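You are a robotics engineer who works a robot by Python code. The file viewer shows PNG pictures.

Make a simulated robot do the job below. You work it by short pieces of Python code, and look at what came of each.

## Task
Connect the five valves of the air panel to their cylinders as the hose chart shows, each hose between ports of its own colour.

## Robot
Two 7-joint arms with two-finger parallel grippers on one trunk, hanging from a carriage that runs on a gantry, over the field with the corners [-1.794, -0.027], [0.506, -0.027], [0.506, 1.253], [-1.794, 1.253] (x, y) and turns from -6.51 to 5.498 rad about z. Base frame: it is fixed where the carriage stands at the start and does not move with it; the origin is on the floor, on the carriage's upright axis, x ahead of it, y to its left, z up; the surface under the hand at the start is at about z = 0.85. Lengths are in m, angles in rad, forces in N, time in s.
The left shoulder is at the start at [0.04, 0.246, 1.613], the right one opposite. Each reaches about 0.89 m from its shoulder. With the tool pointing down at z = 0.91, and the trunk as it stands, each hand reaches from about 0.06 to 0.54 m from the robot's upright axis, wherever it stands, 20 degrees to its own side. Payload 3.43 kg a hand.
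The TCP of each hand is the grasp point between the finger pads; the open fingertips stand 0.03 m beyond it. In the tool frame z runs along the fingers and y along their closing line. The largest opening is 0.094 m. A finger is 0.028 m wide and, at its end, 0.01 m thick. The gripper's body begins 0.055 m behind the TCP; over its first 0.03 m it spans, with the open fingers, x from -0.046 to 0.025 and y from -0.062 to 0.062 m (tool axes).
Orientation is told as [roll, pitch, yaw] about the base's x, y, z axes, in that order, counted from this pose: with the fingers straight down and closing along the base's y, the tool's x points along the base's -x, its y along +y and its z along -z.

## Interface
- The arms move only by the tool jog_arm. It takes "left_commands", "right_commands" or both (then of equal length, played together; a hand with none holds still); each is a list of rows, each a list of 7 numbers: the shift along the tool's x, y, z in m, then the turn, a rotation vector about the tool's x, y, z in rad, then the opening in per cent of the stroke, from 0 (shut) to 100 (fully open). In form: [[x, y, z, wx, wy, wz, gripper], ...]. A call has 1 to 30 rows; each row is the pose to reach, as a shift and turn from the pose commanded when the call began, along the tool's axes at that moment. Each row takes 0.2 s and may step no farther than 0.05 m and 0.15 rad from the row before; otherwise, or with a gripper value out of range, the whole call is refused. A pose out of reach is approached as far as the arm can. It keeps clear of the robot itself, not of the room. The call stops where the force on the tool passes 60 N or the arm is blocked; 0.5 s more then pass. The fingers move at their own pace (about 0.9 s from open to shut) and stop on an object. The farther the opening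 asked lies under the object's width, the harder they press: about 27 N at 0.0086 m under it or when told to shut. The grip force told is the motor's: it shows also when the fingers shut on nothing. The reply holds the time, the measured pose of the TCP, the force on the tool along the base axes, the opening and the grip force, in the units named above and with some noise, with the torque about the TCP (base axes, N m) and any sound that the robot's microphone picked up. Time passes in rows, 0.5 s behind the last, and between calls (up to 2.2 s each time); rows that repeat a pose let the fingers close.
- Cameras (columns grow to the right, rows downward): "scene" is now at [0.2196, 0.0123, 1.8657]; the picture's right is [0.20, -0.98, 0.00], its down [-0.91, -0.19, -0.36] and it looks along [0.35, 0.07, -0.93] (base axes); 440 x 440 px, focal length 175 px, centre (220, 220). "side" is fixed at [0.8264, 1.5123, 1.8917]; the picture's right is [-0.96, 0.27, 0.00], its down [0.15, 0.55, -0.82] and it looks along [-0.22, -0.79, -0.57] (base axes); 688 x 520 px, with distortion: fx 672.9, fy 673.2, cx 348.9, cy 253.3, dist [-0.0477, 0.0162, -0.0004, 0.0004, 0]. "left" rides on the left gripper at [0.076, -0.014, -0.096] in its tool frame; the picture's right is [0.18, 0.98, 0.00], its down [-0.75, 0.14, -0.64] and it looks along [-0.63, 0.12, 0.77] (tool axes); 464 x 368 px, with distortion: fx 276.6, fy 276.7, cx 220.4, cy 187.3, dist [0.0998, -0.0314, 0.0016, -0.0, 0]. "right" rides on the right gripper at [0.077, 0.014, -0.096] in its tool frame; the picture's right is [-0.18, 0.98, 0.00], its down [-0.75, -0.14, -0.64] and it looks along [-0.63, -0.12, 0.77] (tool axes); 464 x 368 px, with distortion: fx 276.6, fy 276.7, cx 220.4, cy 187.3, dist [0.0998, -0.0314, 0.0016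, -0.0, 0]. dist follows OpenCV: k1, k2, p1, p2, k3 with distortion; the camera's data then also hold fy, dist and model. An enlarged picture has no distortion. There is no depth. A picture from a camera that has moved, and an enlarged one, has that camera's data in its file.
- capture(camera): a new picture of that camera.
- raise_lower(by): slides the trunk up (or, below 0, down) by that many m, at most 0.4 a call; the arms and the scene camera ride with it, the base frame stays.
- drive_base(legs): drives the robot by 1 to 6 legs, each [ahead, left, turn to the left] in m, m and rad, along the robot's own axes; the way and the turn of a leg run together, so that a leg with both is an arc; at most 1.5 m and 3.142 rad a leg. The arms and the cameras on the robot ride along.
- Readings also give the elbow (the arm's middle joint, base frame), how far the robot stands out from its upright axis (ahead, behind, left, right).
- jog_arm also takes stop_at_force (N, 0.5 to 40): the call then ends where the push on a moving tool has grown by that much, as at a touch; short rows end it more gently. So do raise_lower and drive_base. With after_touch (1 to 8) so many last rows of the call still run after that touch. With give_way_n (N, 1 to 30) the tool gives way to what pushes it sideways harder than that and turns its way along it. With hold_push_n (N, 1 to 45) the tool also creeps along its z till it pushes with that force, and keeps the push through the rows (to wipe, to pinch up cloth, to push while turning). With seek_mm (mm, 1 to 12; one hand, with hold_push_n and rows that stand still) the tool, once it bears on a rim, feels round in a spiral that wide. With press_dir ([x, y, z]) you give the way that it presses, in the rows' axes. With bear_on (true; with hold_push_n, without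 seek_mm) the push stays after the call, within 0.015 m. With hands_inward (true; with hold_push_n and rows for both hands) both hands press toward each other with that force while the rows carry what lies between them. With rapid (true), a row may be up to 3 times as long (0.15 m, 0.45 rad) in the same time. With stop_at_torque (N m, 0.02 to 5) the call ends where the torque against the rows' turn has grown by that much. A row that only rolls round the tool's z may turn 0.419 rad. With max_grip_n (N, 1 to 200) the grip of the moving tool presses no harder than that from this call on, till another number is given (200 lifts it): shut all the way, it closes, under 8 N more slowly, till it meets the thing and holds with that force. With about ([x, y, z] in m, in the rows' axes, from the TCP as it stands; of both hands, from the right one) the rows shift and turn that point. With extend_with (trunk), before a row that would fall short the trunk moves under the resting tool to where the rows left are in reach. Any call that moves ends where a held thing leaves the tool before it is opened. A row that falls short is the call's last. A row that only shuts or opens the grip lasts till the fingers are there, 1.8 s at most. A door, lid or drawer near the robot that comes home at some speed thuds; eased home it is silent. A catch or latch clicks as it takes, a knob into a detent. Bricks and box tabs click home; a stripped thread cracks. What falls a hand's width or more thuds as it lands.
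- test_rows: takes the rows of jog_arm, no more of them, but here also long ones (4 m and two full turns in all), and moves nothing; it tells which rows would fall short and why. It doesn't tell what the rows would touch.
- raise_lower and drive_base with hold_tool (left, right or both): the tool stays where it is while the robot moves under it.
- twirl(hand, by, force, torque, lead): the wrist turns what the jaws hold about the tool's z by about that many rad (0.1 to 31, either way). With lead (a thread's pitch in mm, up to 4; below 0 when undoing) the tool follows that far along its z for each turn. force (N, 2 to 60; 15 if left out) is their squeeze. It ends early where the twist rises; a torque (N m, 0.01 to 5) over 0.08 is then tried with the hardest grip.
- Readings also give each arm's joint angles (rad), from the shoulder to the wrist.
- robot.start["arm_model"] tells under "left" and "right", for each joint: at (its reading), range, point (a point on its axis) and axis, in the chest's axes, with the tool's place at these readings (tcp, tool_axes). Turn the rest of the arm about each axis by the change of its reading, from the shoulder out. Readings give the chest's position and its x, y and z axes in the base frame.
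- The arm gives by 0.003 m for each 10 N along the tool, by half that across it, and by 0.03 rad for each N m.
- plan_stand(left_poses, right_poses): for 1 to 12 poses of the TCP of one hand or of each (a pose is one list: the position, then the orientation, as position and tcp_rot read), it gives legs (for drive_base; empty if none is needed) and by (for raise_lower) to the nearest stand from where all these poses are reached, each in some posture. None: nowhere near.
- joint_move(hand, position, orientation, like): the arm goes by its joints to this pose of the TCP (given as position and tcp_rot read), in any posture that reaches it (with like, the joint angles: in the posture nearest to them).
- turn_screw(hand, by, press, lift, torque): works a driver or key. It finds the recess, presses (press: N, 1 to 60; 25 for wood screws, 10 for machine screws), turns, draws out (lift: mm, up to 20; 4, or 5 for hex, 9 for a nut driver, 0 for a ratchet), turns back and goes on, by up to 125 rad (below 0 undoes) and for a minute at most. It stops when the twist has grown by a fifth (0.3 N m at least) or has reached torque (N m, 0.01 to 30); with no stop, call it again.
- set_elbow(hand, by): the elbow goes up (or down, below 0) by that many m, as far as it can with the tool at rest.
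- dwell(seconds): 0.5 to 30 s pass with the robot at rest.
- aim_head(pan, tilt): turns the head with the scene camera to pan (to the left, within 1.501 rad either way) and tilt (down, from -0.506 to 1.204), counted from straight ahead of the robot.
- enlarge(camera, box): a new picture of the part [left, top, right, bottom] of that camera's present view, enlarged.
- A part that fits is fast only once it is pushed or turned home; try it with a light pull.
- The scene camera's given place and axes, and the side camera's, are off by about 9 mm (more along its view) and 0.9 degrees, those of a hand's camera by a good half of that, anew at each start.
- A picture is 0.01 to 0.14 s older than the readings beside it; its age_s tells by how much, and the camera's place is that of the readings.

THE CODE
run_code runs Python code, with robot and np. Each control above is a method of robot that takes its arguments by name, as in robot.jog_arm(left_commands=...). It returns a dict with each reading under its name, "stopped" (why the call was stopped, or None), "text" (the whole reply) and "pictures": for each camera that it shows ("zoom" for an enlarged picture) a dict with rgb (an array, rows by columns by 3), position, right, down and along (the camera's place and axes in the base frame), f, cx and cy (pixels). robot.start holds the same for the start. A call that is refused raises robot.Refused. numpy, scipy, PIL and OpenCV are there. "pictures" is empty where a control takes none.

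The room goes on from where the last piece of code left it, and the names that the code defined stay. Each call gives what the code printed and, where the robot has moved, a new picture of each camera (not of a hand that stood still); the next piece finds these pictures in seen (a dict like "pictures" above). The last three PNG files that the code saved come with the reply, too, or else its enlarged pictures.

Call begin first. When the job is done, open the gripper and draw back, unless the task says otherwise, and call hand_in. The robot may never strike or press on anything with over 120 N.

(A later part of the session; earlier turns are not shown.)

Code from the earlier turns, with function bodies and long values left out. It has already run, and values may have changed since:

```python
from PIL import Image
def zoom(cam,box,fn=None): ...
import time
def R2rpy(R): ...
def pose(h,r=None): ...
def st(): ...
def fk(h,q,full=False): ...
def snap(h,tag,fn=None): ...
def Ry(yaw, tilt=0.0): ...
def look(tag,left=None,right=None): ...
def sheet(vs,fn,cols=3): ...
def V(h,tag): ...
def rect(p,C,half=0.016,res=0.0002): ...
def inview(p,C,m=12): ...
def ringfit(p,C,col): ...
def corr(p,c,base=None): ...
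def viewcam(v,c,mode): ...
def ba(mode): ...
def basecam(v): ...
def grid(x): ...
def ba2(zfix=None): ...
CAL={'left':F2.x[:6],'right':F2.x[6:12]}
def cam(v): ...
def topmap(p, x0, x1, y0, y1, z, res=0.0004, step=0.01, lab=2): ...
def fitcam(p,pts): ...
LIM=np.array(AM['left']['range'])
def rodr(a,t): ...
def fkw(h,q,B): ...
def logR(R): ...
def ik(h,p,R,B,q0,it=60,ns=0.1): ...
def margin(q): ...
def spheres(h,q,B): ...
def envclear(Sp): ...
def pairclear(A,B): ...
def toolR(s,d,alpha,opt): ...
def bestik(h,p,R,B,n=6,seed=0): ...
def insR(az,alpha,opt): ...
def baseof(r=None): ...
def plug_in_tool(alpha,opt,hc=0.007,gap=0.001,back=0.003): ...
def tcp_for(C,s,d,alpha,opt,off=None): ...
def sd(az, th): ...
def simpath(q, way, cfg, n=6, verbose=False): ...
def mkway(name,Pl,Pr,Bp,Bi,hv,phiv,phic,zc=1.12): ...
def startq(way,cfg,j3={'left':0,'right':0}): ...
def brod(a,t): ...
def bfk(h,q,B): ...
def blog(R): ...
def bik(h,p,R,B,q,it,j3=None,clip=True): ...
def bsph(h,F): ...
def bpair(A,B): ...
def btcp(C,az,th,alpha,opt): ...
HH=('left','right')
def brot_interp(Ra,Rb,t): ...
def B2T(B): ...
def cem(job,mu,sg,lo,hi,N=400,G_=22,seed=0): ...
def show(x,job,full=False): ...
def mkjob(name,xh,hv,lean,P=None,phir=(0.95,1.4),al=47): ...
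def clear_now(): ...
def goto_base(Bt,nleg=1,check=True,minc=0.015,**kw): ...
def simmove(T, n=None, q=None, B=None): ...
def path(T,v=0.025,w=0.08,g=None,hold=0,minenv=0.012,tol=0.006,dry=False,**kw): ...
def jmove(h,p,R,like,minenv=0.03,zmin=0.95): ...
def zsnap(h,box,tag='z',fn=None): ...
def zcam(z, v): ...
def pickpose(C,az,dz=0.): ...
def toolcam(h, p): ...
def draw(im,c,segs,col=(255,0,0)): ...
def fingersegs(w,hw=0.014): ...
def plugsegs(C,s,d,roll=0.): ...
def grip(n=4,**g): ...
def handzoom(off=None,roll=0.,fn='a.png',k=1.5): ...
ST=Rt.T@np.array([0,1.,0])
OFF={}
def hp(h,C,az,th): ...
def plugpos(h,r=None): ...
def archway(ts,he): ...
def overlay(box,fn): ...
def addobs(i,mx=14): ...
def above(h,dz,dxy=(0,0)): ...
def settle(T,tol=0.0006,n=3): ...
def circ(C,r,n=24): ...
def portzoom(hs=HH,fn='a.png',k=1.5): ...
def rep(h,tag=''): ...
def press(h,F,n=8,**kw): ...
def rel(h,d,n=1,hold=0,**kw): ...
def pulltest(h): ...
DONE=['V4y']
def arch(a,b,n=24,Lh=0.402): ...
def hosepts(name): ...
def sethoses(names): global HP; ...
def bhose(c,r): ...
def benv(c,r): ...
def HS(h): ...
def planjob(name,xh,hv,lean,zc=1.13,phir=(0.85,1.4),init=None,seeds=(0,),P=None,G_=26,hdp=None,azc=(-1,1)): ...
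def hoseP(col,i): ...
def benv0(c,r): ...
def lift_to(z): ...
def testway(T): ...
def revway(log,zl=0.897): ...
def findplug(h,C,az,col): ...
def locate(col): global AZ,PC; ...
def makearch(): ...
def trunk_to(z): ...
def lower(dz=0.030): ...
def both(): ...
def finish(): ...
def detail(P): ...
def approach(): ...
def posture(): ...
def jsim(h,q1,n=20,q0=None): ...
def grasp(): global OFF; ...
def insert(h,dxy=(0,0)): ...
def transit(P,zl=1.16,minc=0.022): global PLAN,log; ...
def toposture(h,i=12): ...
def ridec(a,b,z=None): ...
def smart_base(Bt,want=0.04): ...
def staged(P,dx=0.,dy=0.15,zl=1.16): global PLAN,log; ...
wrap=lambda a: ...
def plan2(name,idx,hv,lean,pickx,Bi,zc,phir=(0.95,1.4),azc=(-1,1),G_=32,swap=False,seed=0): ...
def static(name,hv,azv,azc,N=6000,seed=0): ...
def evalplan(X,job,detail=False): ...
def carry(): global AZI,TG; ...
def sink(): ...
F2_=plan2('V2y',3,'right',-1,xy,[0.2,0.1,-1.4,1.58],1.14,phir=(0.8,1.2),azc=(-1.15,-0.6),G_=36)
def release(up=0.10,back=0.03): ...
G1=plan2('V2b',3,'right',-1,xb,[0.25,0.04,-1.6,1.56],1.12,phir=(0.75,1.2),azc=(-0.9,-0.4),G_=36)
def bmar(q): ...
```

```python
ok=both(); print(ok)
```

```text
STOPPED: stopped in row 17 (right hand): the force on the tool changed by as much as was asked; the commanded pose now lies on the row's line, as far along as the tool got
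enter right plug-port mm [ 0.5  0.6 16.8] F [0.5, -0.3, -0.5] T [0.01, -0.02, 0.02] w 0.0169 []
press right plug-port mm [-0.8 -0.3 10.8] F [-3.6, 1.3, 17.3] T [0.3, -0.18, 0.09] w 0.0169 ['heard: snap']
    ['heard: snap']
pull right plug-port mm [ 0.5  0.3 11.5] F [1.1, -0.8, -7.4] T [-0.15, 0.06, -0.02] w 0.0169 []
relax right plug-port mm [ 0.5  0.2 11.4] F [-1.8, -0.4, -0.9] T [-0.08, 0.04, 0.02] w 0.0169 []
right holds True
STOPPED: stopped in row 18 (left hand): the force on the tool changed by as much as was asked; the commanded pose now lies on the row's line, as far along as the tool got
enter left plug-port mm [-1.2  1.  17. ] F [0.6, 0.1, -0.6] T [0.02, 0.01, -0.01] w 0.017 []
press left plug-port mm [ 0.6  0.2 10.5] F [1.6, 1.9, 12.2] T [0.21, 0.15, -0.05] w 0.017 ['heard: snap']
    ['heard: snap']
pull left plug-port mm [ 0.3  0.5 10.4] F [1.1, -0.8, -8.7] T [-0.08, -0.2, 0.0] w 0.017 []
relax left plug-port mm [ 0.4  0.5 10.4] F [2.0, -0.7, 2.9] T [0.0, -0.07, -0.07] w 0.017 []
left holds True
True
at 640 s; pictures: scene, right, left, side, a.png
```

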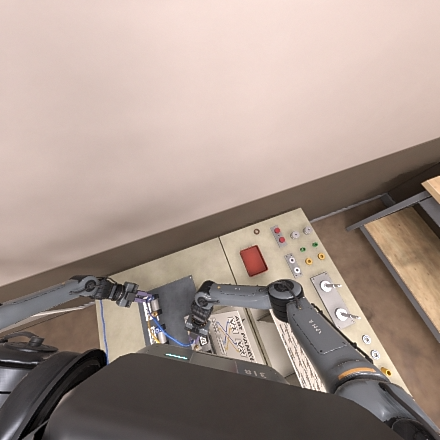

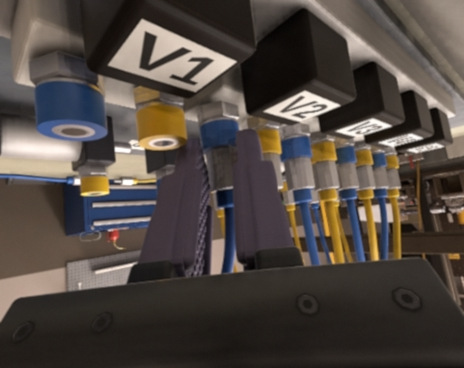

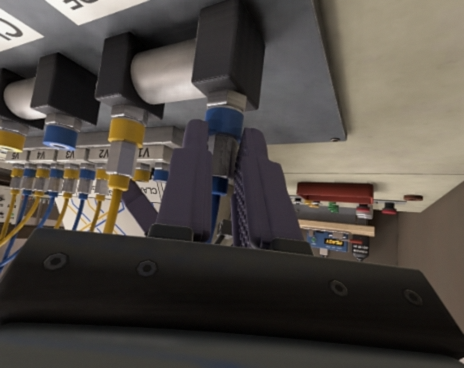

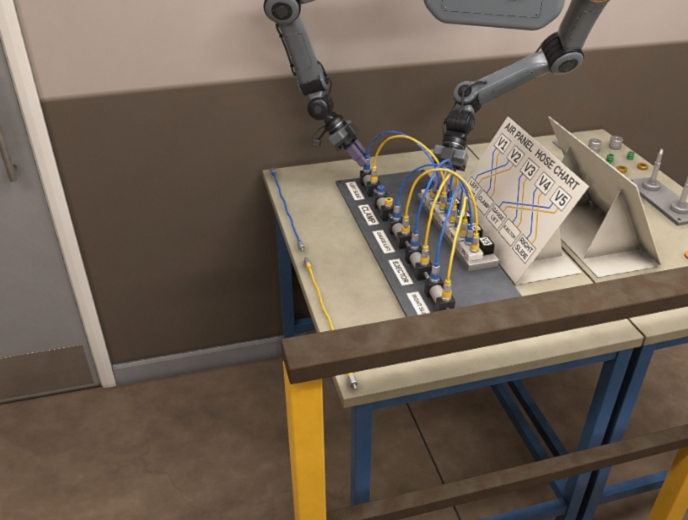

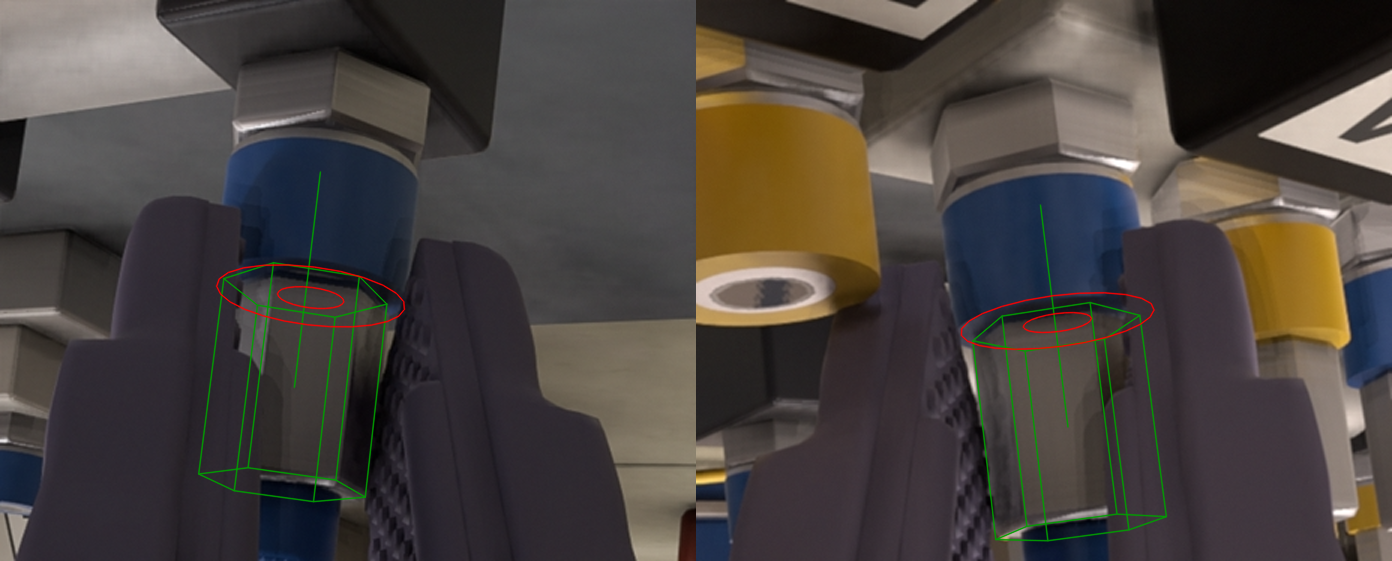

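```python
def release(up=0.10,back=0.028):
    grip(3,left=25,right=25)
    T={}
    for h in HH:
        p,R=pose(h); p1=p-back*R[:,2]; T[h]=[(p1,R),(p1+[0,0,up],R)]
    print(simmove(T))
    path({h:T[h][:1] for h in HH},v=0.008)
    for h in HH: rep(h,'out')
    path({h:T[h][1:] for h in HH},v=0.02)
finish()
z=zoom('side',[340,100,520,290]); im=z['rgb'].copy()
for n in ('V2y','V2b'):
    P=hosepts(n); draw(im,corr(z,CAL['side']),list(zip(P[:19],P[1:20])))
Image.fromarray(im).save('b.png')
xy=F2_['x'].copy(); xy[0]=0.5
t0=time.time()
H1=plan2('V1y',4,'right',-1,xy,[0.15,0.1,-1.0,1.58],1.15,phir=(0.8,1.2),azc=(-0.8,0.0),G_=36); print(time.time()-t0)
```

```text
({'lim': 0.216, 'env': 0.025, 'pair': 0.222, 'err': 0.0}, {'left': array([-0.44,  1.59, -0.86,  1.91, -0.29,  0.44, -0.  ]), 'right': array([ 0.72,  0.02, -1.85,  1.67, -1.18, -0.15,  0.19])})
out left plug-port mm [ 12.8 -10.6  31.8] F [0.3, -0.4, -0.7] T [-0.04, 0.05, -0.02] w 0.0231 []
out right plug-port mm [-12.8 -13.7  30.1] F [0.1, -0.5, -0.8] T [-0.03, 0.0, 0.02] w 0.0229 []
['V4y', 'V4b', 'V3y', 'V5b', 'V3b', 'V5y', 'V2y', 'V2b'] ({'left': 0.027, 'right': 0.047}, 0.234)
V1y right ['B', 'B'] {'lim': 0.235, 'env': 0.029, 'pair': 0.052, 'body': 0.085, 'err': 0.001, 'rate': 0.394, 'tw': 0.142, 'dch': 0.274, 'sc': 0.529} Bp [0.5  0.21 1.02 1.61] Bi [-0.04 -0.02 -0.69  1.61] az [ 4.02 -0.49] [-0.09  0.15  0.07]
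    pick [ 0.61 -0.08 -2.36  0.87 -0.73 -1.21  0.28] [-0.36 -0.04 -0.84  0.98  0.51 -1.54 -0.12] 0.03 0.052
    ins [ 0.96  0.16 -2.31  0.77 -1.    0.69 -0.65] [-0.02  0.4  -1.11  1.46 -0.43 -0.32 -0.07] 0.029 0.13
pick [0.03  0.215 0.184 0.291 0.213 0.26 ]
arch [0.024 0.22  0.295 0.291 0.213 0.147]
morph [0.274 0.087 0.244 0.029 0.067 0.329]
ins [0.27  0.062 0.382 0.058 0.012 0.722]
ins [0.238 0.056 0.257 0.029 0.025 0.797]
33.348554372787476
at 644 s; pictures: scene, right, left, side, b.png
```

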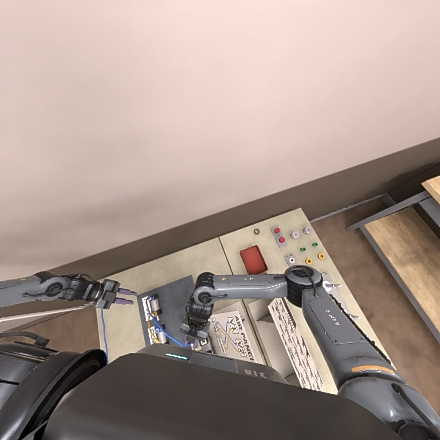

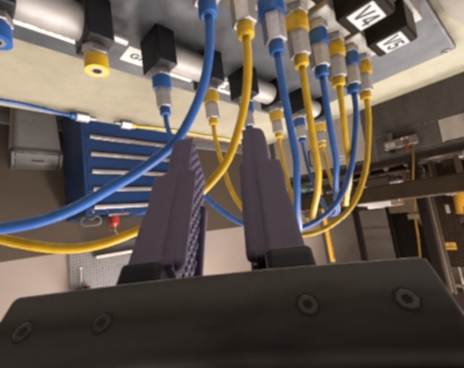

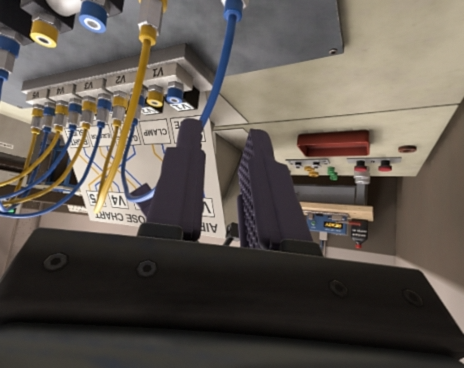

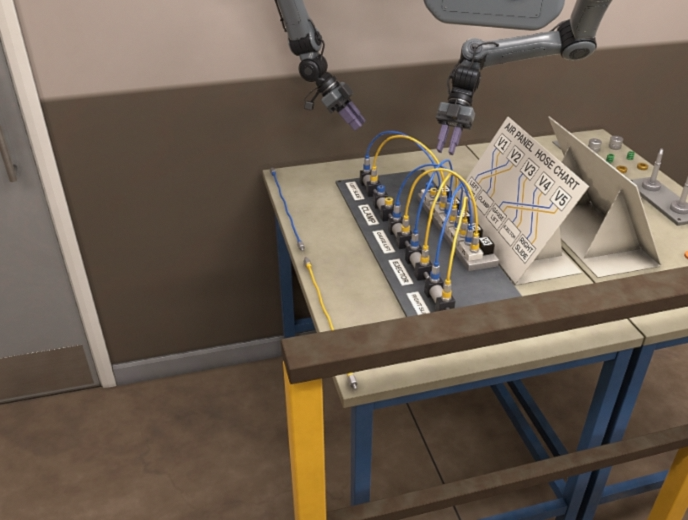

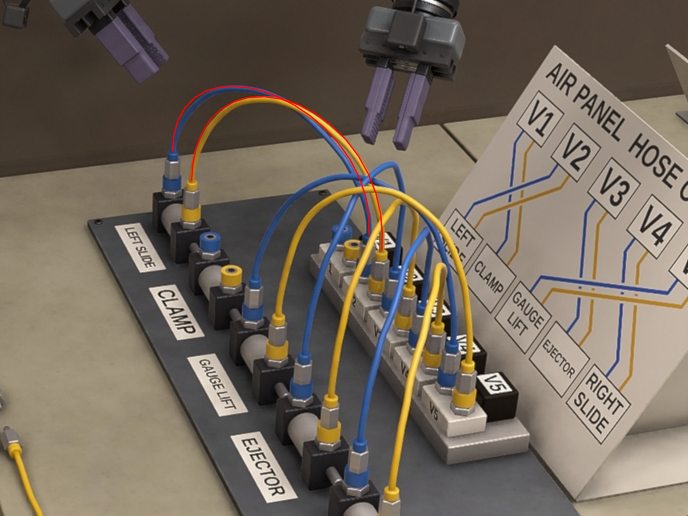

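```python
staged(H1,dx=0,dy=0,zl=1.165); approach()
```

```text
({'lim': 0.199, 'env': 0.027, 'pair': 0.233, 'err': 0.0}, {'left': array([-0.38,  1.82, -0.99,  2.09, -0.12,  0.47,  0.09]), 'right': array([ 0.77,  0.02, -1.78,  1.86, -1.27, -0.14,  0.38])})
ride clearance 0.023
base [0.501, 0.2189, 1.023] want [0.5   0.213 1.024]
right [-0.86  0.34 -1.38  2.03  1.04 -0.15 -0.48] [0.] {'env': 0.154, 'pair': 0.124, 'zmin': 1.129}
  got [-0.831, 0.353, -1.422, 2.03, 1.077, -0.155, -0.468] [ 0.0001 -0.0008  0.0003]
left [ 1.22  0.87 -1.99  2.06 -0.98  0.24  0.07] [0.] {'env': 0.041, 'pair': 0.136, 'zmin': 1.109}
  got [1.239, 0.867, -2.011, 2.075, -0.969, 0.241, 0.084] [-0.0007  0.0003  0.0003]
({'lim': 0.141, 'env': 0.024, 'pair': 0.051, 'err': 0.0}, {'left': array([ 0.6 , -0.1 , -2.38,  0.87, -0.78, -1.21,  0.35]), 'right': array([-0.38, -0.03, -0.85,  1.  ,  0.51, -1.54, -0.11])})
every row is in reach
({'left': 0.023, 'right': 0.238}, 0.052)
left plug [0.5512 0.5404 0.858 ] shift mm -1.6 -0.2 collar w 12.6
right plug [0.5502 0.0987 0.858 ] shift mm -0.7 1.2 collar w 12.8
at 673 s; pictures: scene, right, left, side, a.png
```

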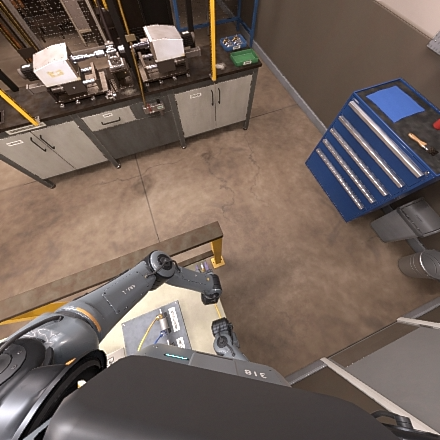

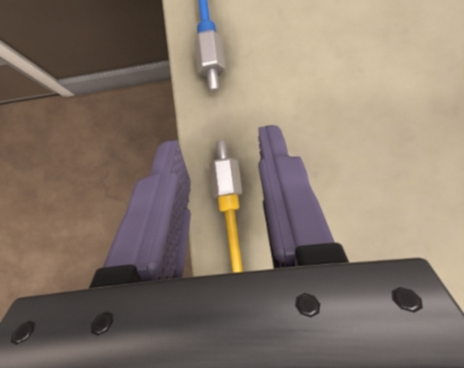

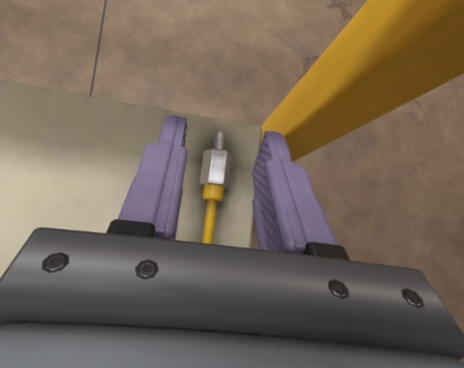

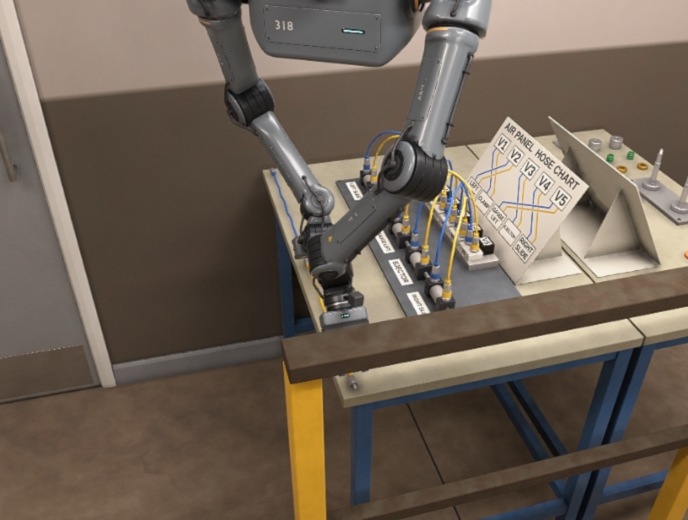

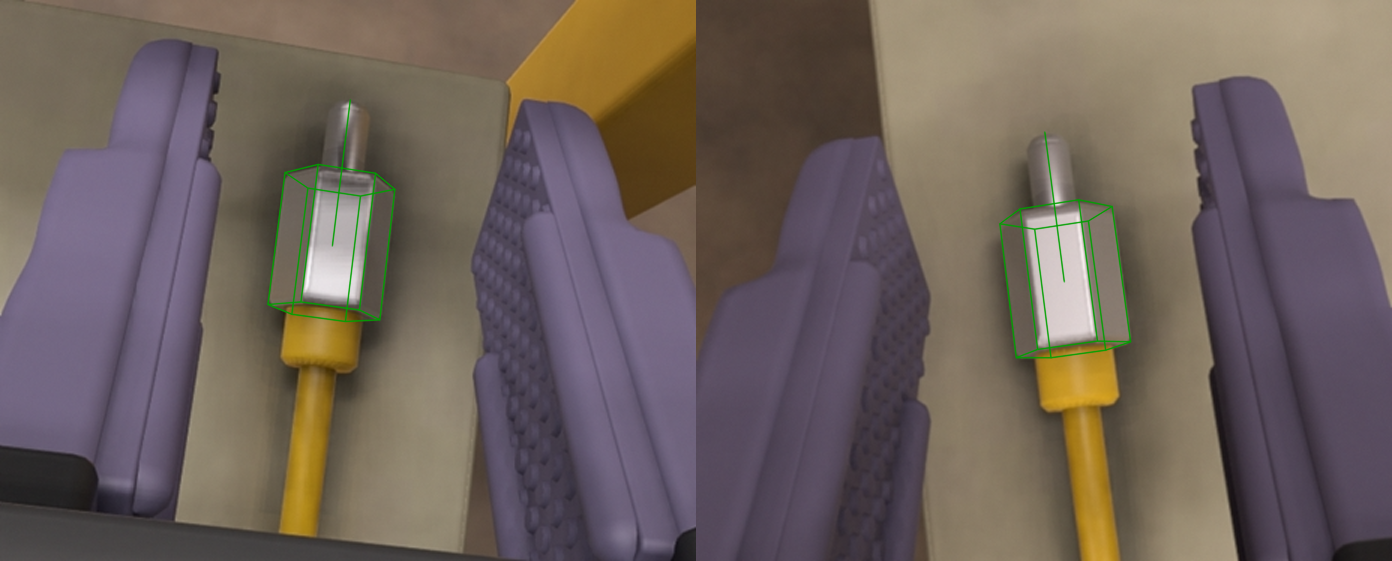

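```python
grasp(); makearch()
```

```text
left pos err [ 1.5  0.7 -0.1] [0.1, -0.2, -0.9]
right pos err [0.7 1.1 0.4] [-0.1, -0.3, -0.5]
OFF {'left': array([-0.0063,  0.    ,  0.0269]), 'right': array([-0.0053,  0.    ,  0.0286])} [0.0171, 0.0169] [[-0.1, -0.8, -0.3], [-0.5, 0.1, -0.4]]
({'lim': 0.149, 'env': 0.027, 'pair': 0.045, 'err': 0.0}, {'left': array([ 1.17,  0.88, -1.94,  2.07, -1.01,  0.21,  0.07]), 'right': array([-0.83,  0.36, -1.43,  2.02,  1.09, -0.15, -0.46])})
every row is in reach
left p [0.462, 0.4605, 1.1679] rpy [-0.004, -0.754, -1.57] F [-0.6, 0.5, -1.0] w 0.0171 gf 26.9 q [1.154, 0.876, -1.913, 2.065, -1.03, 0.215, 0.066]
right p [0.4603, 0.2306, 1.1658] rpy [-0.005, -0.75, 1.566] F [-1.1, 0.6, -0.7] w 0.0169 gf 27.1 q [-0.838, 0.354, -1.415, 2.016, 1.077, -0.147, -0.454]
base [0.5011, 0.219, 1.023] chest [0.5007, 0.2189, 1.6105] t 689.3
({'left': 0.058, 'right': 0.22}, 0.171)
at 689 s; pictures: scene, right, left, side, a.png
```

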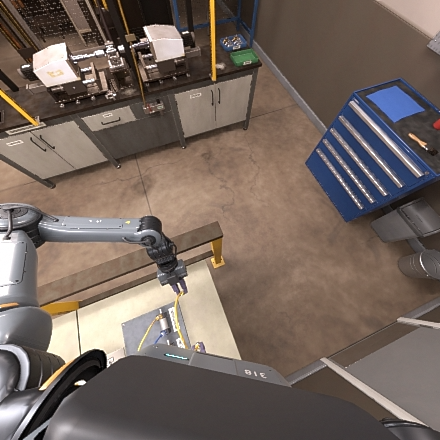

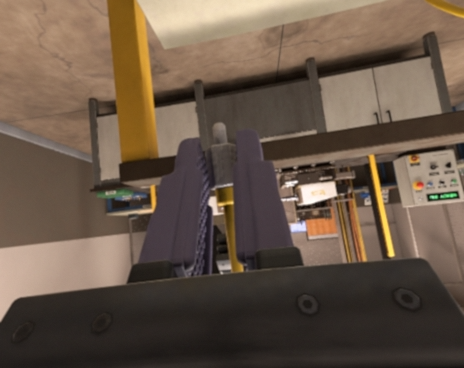

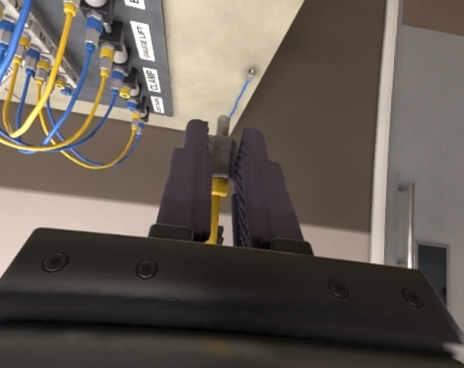

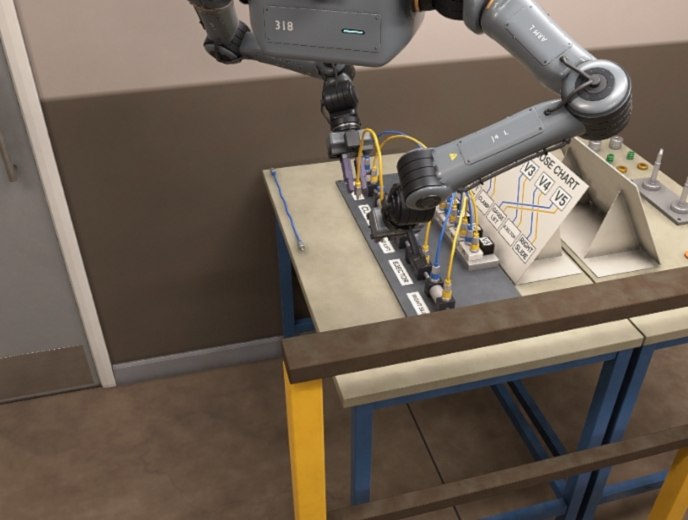

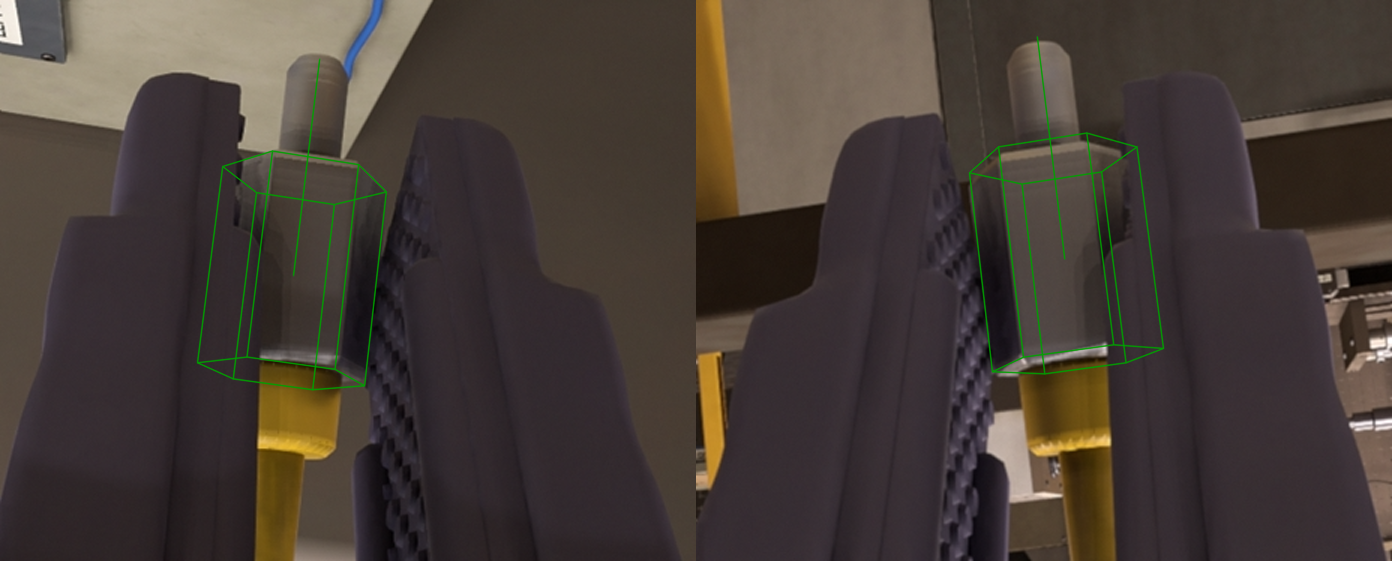

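```python
OFF['left']=OFF['left']+0.0007*ST
carry(); st(); print(clear_now()); zoom('side',[340,60,520,270],'b.png');
```

```text
ride clearance 0.045
base [-0.0405, -0.0182, -0.685] want [-0.042 -0.02  -0.692]
({'lim': 0.179, 'env': 0.019, 'pair': 0.128, 'err': 0.0}, {'left': array([ 1.33,  0.59, -1.99,  1.66, -1.29,  0.47, -0.37]), 'right': array([ 0.05,  0.59, -1.07,  2.18, -0.74, -0.73,  0.45])})
every row is in reach
left p [0.3003, -0.0608, 1.1678] rpy [0.002, -0.749, 2.652] F [-0.2, -0.6, 0.4] w 0.0171 gf 27.0 q [1.36, 0.588, -2.037, 1.665, -1.25, 0.485, -0.356]
right p [0.1231, -0.0859, 1.1654] rpy [0.002, -0.751, 0.879] F [-0.1, -0.5, -0.7] w 0.0169 gf 27.3 q [0.04, 0.574, -1.047, 2.176, -0.752, -0.733, 0.45]
base [-0.0409, -0.0184, -0.685] chest [-0.0421, -0.018, 1.6105] t 699.1
({'left': 0.112, 'right': 0.024}, 0.126)
at 699 s; pictures: scene, right, left, side, b.png
```

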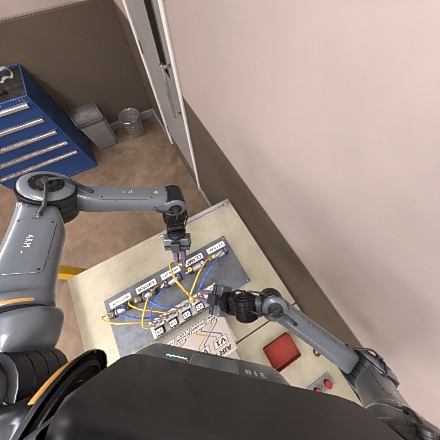

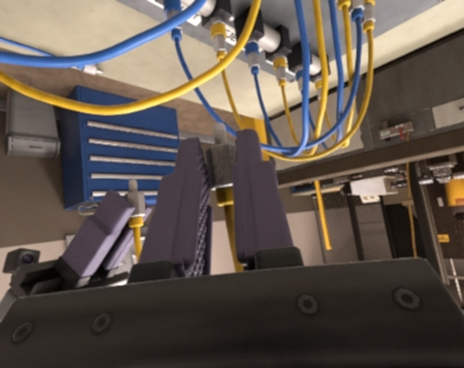

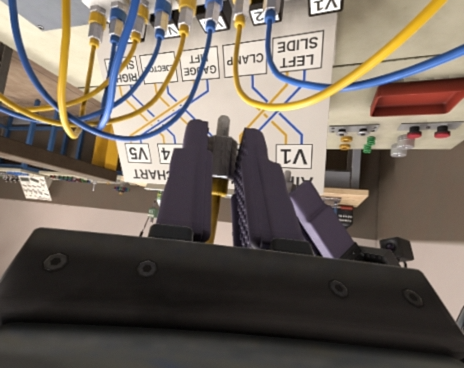

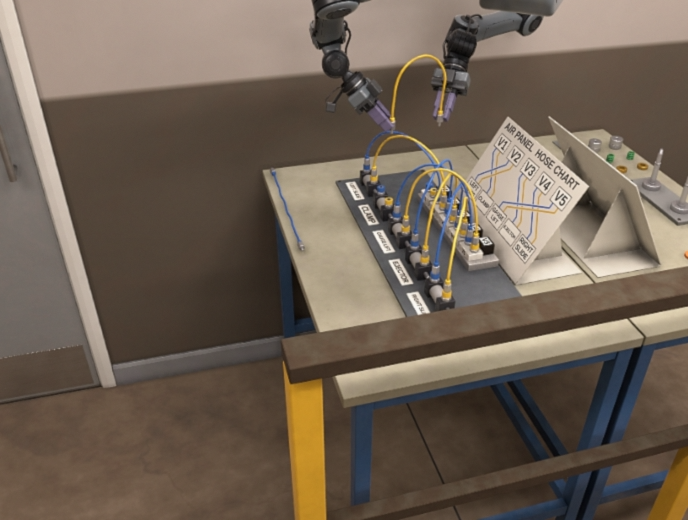

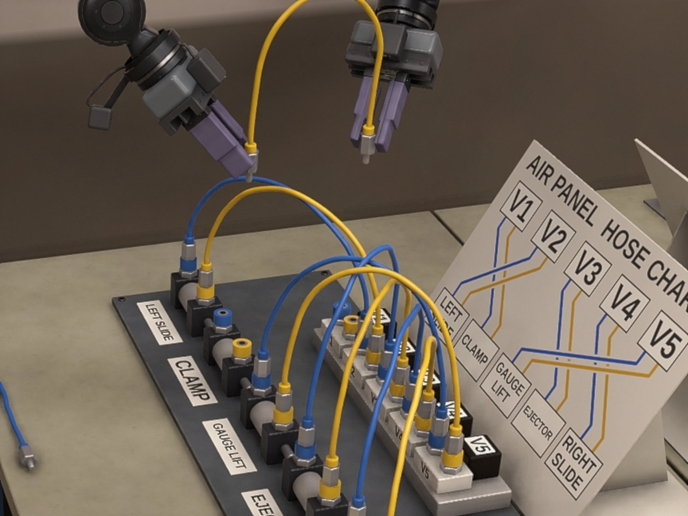

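```python
T={'right':[above('right',0.16,(-0.008,0)),above('right',0.07,(-0.008,0))],'left':[above('left',0.16),above('left',0.07)]}
print(simmove(T)); assert 'every row' in testway(T); path(T,v=0.012); rep('right'); lower(); zoom('side',[340,100,520,290],'b.png');
```

```text
({'lim': 0.235, 'env': 0.027, 'pair': 0.129, 'err': 0.0}, {'right': array([-0.03,  0.5 , -1.12,  1.71, -0.45, -0.44,  0.04]), 'left': array([ 1.09,  0.32, -2.19,  1.1 , -1.08,  0.55, -0.58])})
every row is in reach
 right plug-port mm [-9.3  0.3 67.3] F [0.5, -0.1, -0.7] T [0.0, -0.02, 0.01] w 0.0169 []
({'lim': 0.24, 'env': 0.032, 'pair': 0.128, 'err': 0.0}, {'left': array([ 0.94,  0.13, -2.33,  0.71, -1.01,  0.72, -0.67]), 'right': array([ 0.  ,  0.4 , -1.14,  1.44, -0.4 , -0.3 , -0.05])})
every row is in reach
 left plug-port mm [ 0.2  0.4 29.7] F [0.6, 0.1, 0.0] T [0.0, -0.02, -0.02] w 0.0171 []
 right plug-port mm [-0.4 -0.3 31. ] F [0.3, 0.0, -0.1] T [-0.01, -0.01, 0.0] w 0.0169 []
({'left': 0.08, 'right': 0.04}, 0.129)
at 705 s; pictures: scene, right, left, side, a.png, b.png
```

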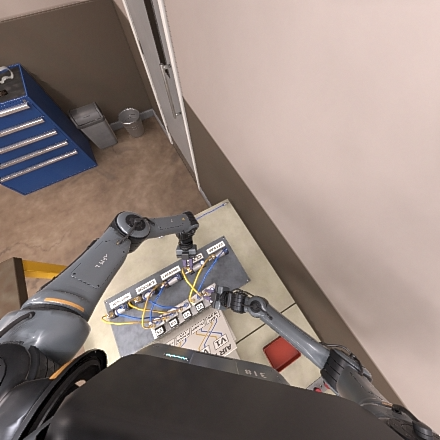

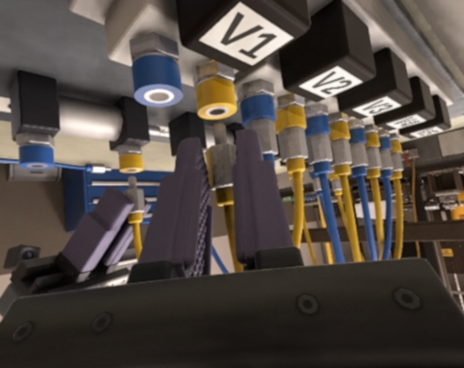

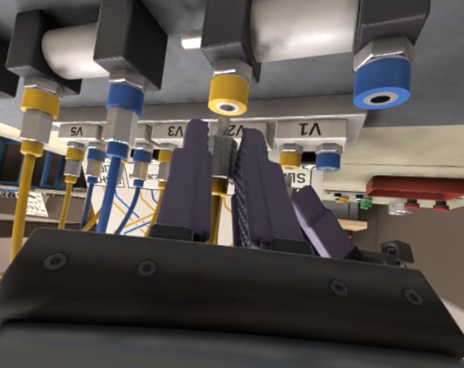

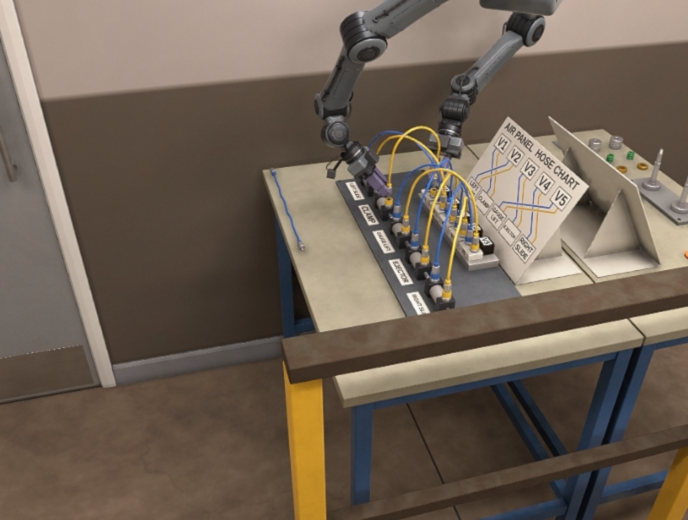

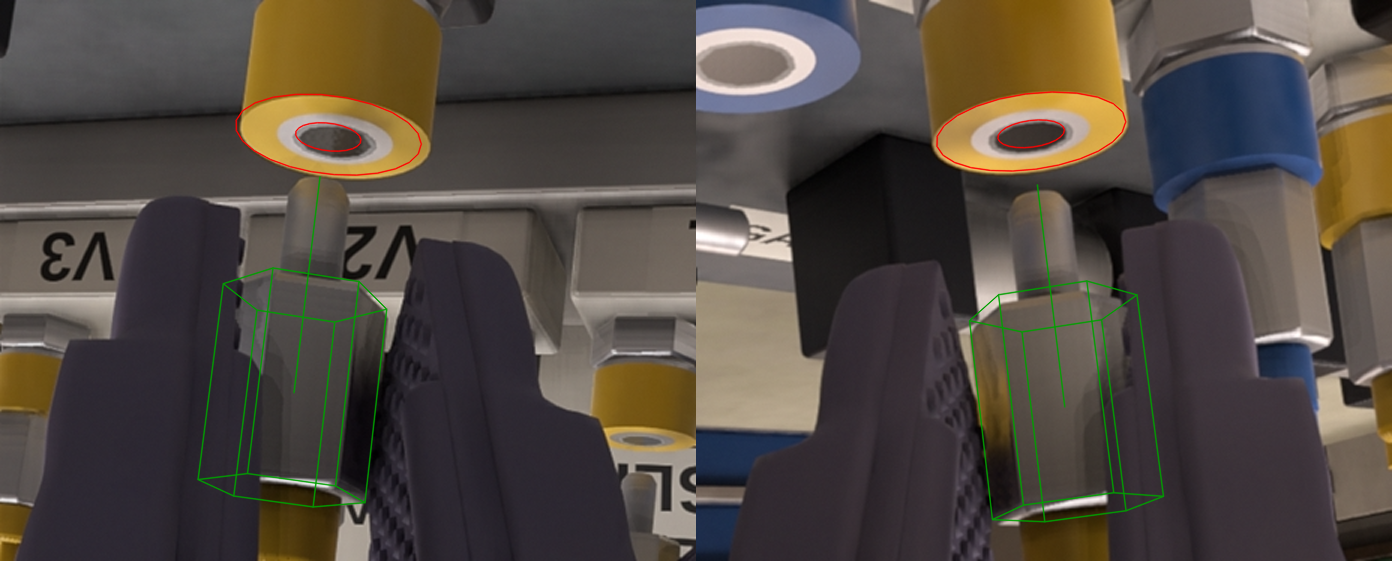

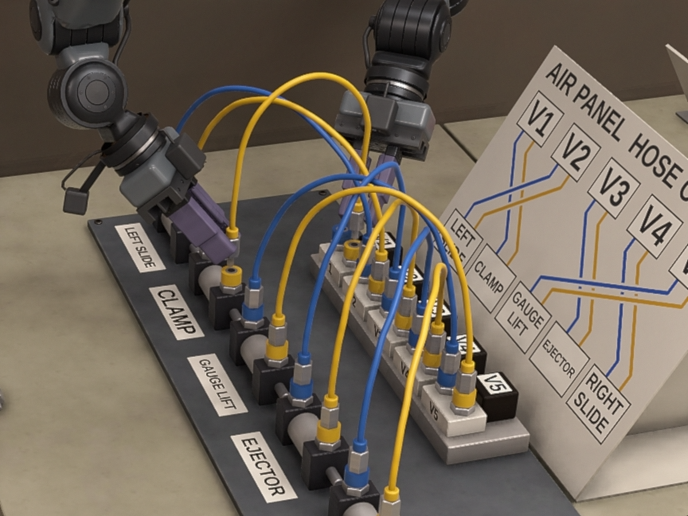

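```python
ok=both(); print(ok)
```

```text
STOPPED: stopped in row 18 (right hand): the force on the tool changed by as much as was asked; the commanded pose now lies on the row's line, as far along as the tool got
enter right plug-port mm [-0.   1.5 17.2] F [0.4, 0.2, 0.0] T [-0.03, -0.05, 0.01] w 0.0169 []
press right plug-port mm [-0.1  0.7  9.9] F [-4.3, -2.8, 20.3] T [0.24, -0.13, 0.04] w 0.0169 ['heard: snap']
    ['heard: snap']
pull right plug-port mm [ 0.6  1.4 10.6] F [1.0, -0.7, -7.5] T [-0.11, 0.06, 0.0] w 0.0169 []
relax right plug-port mm [ 0.5  1.4 10.5] F [1.1, -1.4, -1.7] T [-0.07, 0.02, -0.05] w 0.0169 []
right holds True
centre left plug-port mm [-0.3  1.3 29.8] F [-0.1, -0.5, -0.5] T [0.01, -0.02, 0.01] w 0.0171 []
centre left plug-port mm [-0.7 -0.5 30. ] F [0.3, 0.1, -0.2] T [0.02, 0.02, 0.01] w 0.0171 []
STOPPED: stopped in row 18 (left hand): the force on the tool changed by as much as was asked; the commanded pose now lies on the row's line, as far along as the tool got
enter left plug-port mm [-0.3  0.4 15.6] F [-0.1, 0.4, -0.3] T [0.02, 0.05, 0.02] w 0.0171 []
press left plug-port mm [ 0.2 -0.8 11.2] F [-3.0, 0.5, 11.5] T [0.19, 0.31, 0.01] w 0.0171 ['heard: snap']
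    ['heard: snap']
pull left plug-port mm [-0.7  0.3 11.1] F [-0.9, -2.4, -7.5] T [-0.18, -0.14, 0.05] w 0.0171 []
relax left plug-port mm [-0.6  0.3 11.2] F [-1.8, -1.7, -1.4] T [-0.1, 0.01, 0.05] w 0.0171 []
left holds True
True
at 725 s; pictures: scene, right, left, side, a.png
```

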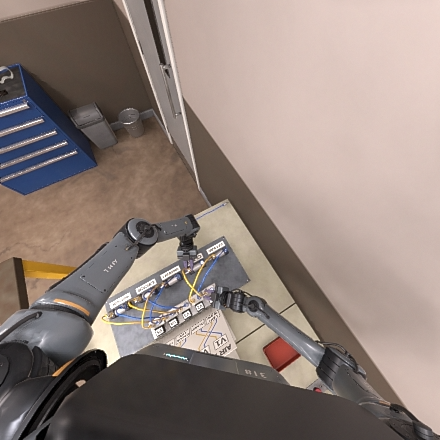

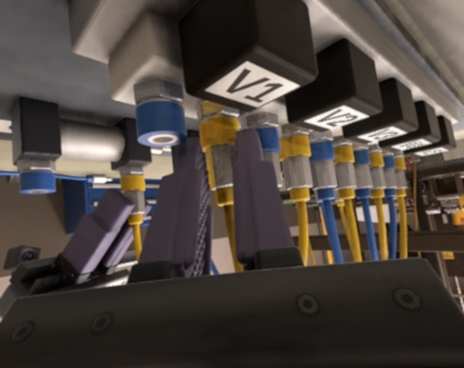

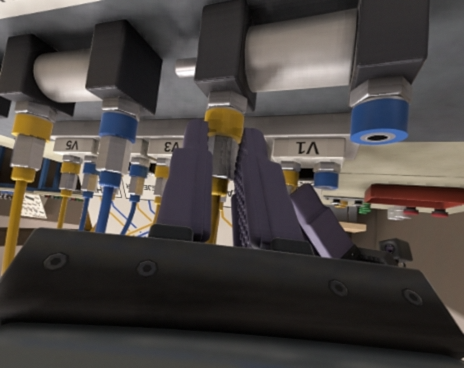

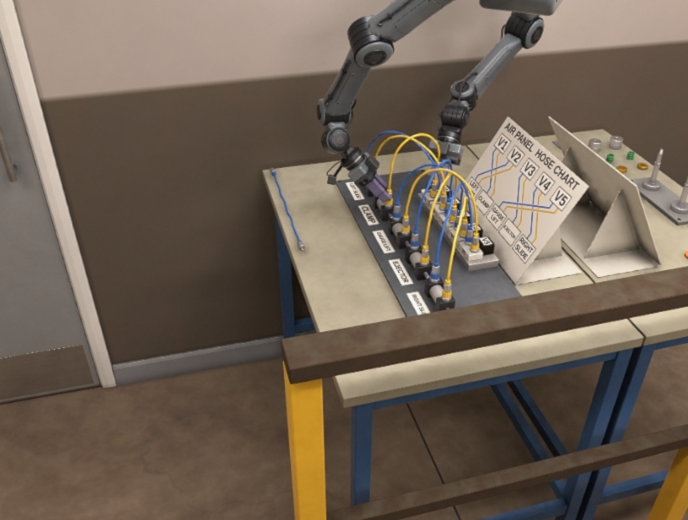

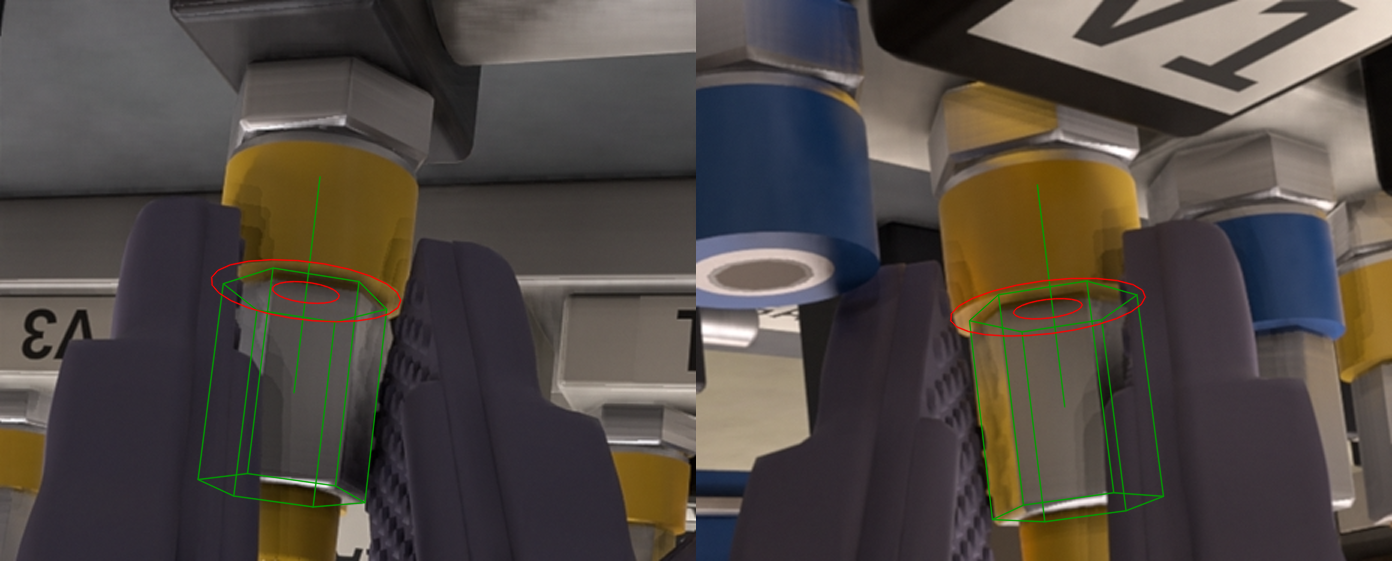

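```python
finish()
print(DONE)
```

```text
({'lim': 0.264, 'env': 0.031, 'pair': 0.143, 'err': 0.0}, {'left': array([ 1.18,  0.42, -2.09,  1.26, -1.2 ,  0.5 , -0.57]), 'right': array([-0.03,  0.59, -1.08,  1.92, -0.53, -0.54,  0.15])})
out left plug-port mm [17.  -8.6 31. ] F [0.6, 0.4, -0.3] T [0.02, -0.02, 0.03] w 0.0227 []
out right plug-port mm [-12.1 -14.   30.4] F [0.0, 0.4, 0.4] T [-0.04, 0.02, -0.01] w 0.0233 []
['V4y', 'V4b', 'V3y', 'V5b', 'V3b', 'V5y', 'V2y', 'V2b', 'V1y'] ({'left': 0.044, 'right': 0.034}, 0.158)
['V4y', 'V4b', 'V3y', 'V5b', 'V3b', 'V5y', 'V2y', 'V2b', 'V1y']
at 729 s; pictures: scene, right, left, side
```

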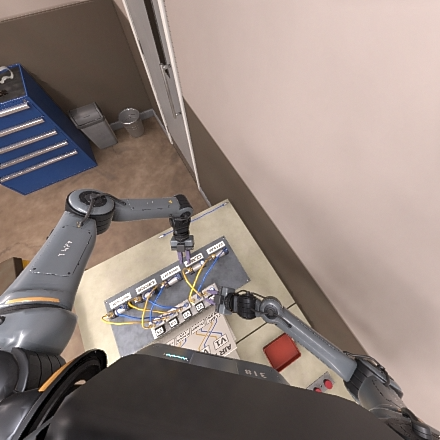

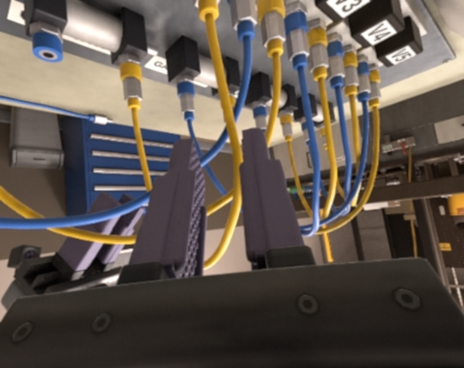

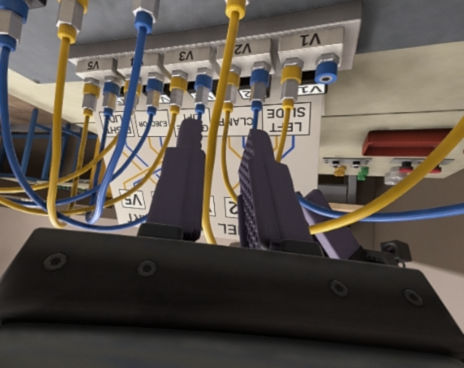

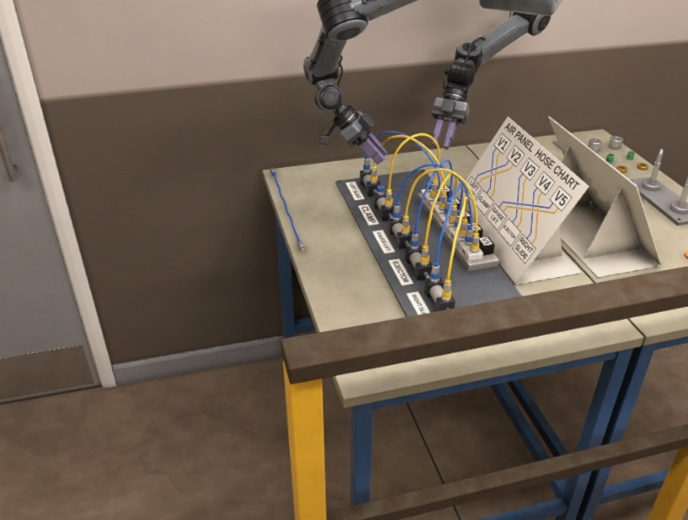

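```python
import time
t0=time.time()
xb=G1['x'].copy(); xb[0]+=0.038
I1=plan2('V1b',4,'right',-1,xb,[0.1,0.05,-1.3,1.58],1.15,phir=(0.7,1.2),azc=(-0.5,0.1),G_=36)
print(time.time()-t0)
```

```text
V1b right ['B', 'B'] {'lim': 0.15, 'env': 0.036, 'pair': 0.053, 'body': 0.105, 'err': 0.0, 'rate': 0.278, 'tw': 0.485, 'dch': -0.966, 'sc': 0.43} Bp [ 0.48 -0.   -1.19  1.61] Bi [ 0.08  0.03 -1.94  1.61] az [ 3.85 -0.5 ] [0.09 0.09 0.09]
    pick [-0.25 -0.12 -0.65  0.93  0.34 -1.59  0.01] [ 0.66 -0.12 -2.37  0.66 -0.36 -1.   -0.23] 0.041 0.053
    ins [-0.21  1.04 -1.05  1.54 -0.45  0.24 -0.23] [ 0.59 -0.01 -1.76  0.98 -0.98  0.03 -0.22] 0.036 0.131
arch [0.358 0.216 0.571 0.032 0.222 0.572]
arch [0.354 0.218 0.558 0.031 0.22  0.59 ]
arch [0.353 0.217 0.535 0.033 0.22  0.52 ]
32.23390316963196
at 729 s; pictures: none, as the robot has not moved
```

```python
for l in I1['log']:
    B=l[3][None]; o=[]
    for h in HH:
        sp=bsph(h,bfk(h,l[1][h][None],B)); o+=[benv0(*sp)[0],bhose(*sp)[0],bmar(l[1][h][None])[0]]
    print(l[0],np.array(o).round(3))
zoom('side',[330,100,510,260],'b.png')
```

```text
pick [0.285 0.213 0.095 0.041 0.214 0.094]
arch [0.285 0.213 0.094 0.041 0.218 0.244]
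arch [0.33  0.215 0.212 0.047 0.226 0.362]
arch [0.374 0.214 0.376 0.039 0.224 0.475]
arch [0.358 0.216 0.571 0.032 0.222 0.572]
arch [0.354 0.218 0.558 0.031 0.22  0.59 ]
arch [0.353 0.217 0.535 0.033 0.22  0.52 ]
arch [0.352 0.217 0.51  0.039 0.22  0.464]
arch [0.319 0.217 0.494 0.05  0.222 0.416]
arch [0.289 0.217 0.448 0.065 0.219 0.371]
lift [0.295 0.237 0.365 0.045 0.24  0.291]
lift [0.302 0.282 0.268 0.04  0.288 0.215]
lift [0.286 0.352 0.151 0.052 0.35  0.151]
ride [0.331 0.068 0.151 0.149 0.042 0.151]
morph [0.316 0.076 0.256 0.14  0.046 0.154]
morph [0.29  0.068 0.329 0.132 0.049 0.158]
morph [0.25  0.059 0.281 0.125 0.052 0.163]
morph [0.216 0.054 0.24  0.12  0.054 0.169]
morph [0.192 0.054 0.212 0.116 0.056 0.175]
morph [0.177 0.058 0.198 0.113 0.057 0.181]
morph [0.169 0.066 0.198 0.111 0.057 0.188]
morph [0.168 0.067 0.214 0.11  0.057 0.194]
ins [0.189 0.029 0.41  0.089 0.034 0.283]
ins [0.195 0.032 0.63  0.084 0.025 0.373]
ins [0.196 0.031 0.792 0.054 0.024 0.43 ]
ins [0.197 0.025 0.944 0.036 0.024 0.313]
at 729 s; pictures: b.png
```

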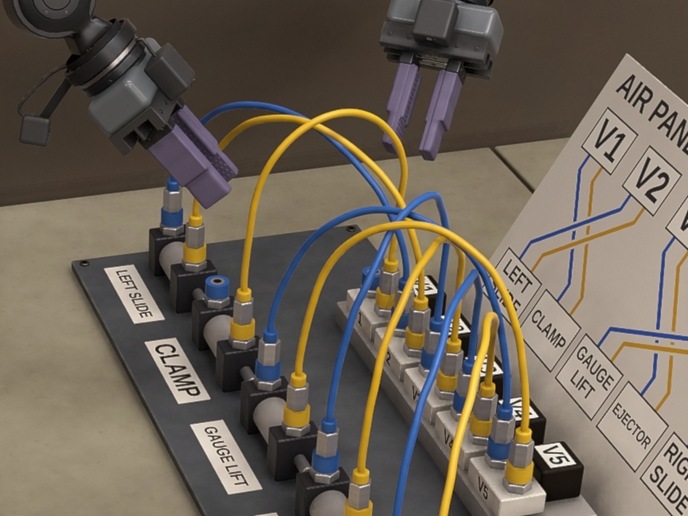

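```python
st()
for z in (1.10,1.13,1.17):
    T={h:[(np.r_[pose(h)[0][:2],z],pose(h)[1])] for h in HH}; print(z,simmove(T))
```

```text
left p [0.3193, -0.0679, 1.0729] rpy [0.005, -0.749, 2.654] F [-1.0, -0.6, -0.3] w 0.0227 gf 0.1 q [1.18, 0.426, -2.082, 1.271, -1.203, 0.499, -0.56]
right p [0.1088, -0.1004, 1.0742] rpy [-0.007, -0.751, 0.883] F [0.8, 0.1, 1.7] w 0.0233 gf 0.1 q [-0.035, 0.592, -1.073, 1.929, -0.532, -0.545, 0.154]
base [-0.0408, -0.0184, -0.685] chest [-0.0418, -0.0183, 1.6142] t 728.9
1.1 ({'lim': 0.234, 'env': 0.028, 'pair': 0.159, 'err': 0.0}, {'left': array([ 1.22,  0.48, -2.06,  1.37, -1.23,  0.49, -0.52]), 'right': array([-0.03,  0.61, -1.06,  2.01, -0.57, -0.59,  0.21])})
1.13 ({'lim': 0.199, 'env': 0.022, 'pair': 0.159, 'err': 0.0}, {'left': array([ 1.27,  0.52, -2.03,  1.47, -1.27,  0.48, -0.48]), 'right': array([-0.02,  0.63, -1.05,  2.1 , -0.63, -0.64,  0.3 ])})
1.17 ({'lim': 0.152, 'env': 0.013, 'pair': 0.158, 'err': 0.0}, {'left': array([ 1.34,  0.58, -1.99,  1.58, -1.31,  0.49, -0.43]), 'right': array([ 0.02,  0.64, -1.02,  2.22, -0.74, -0.71,  0.44])})
at 729 s; pictures: none, as the robot has not moved
```

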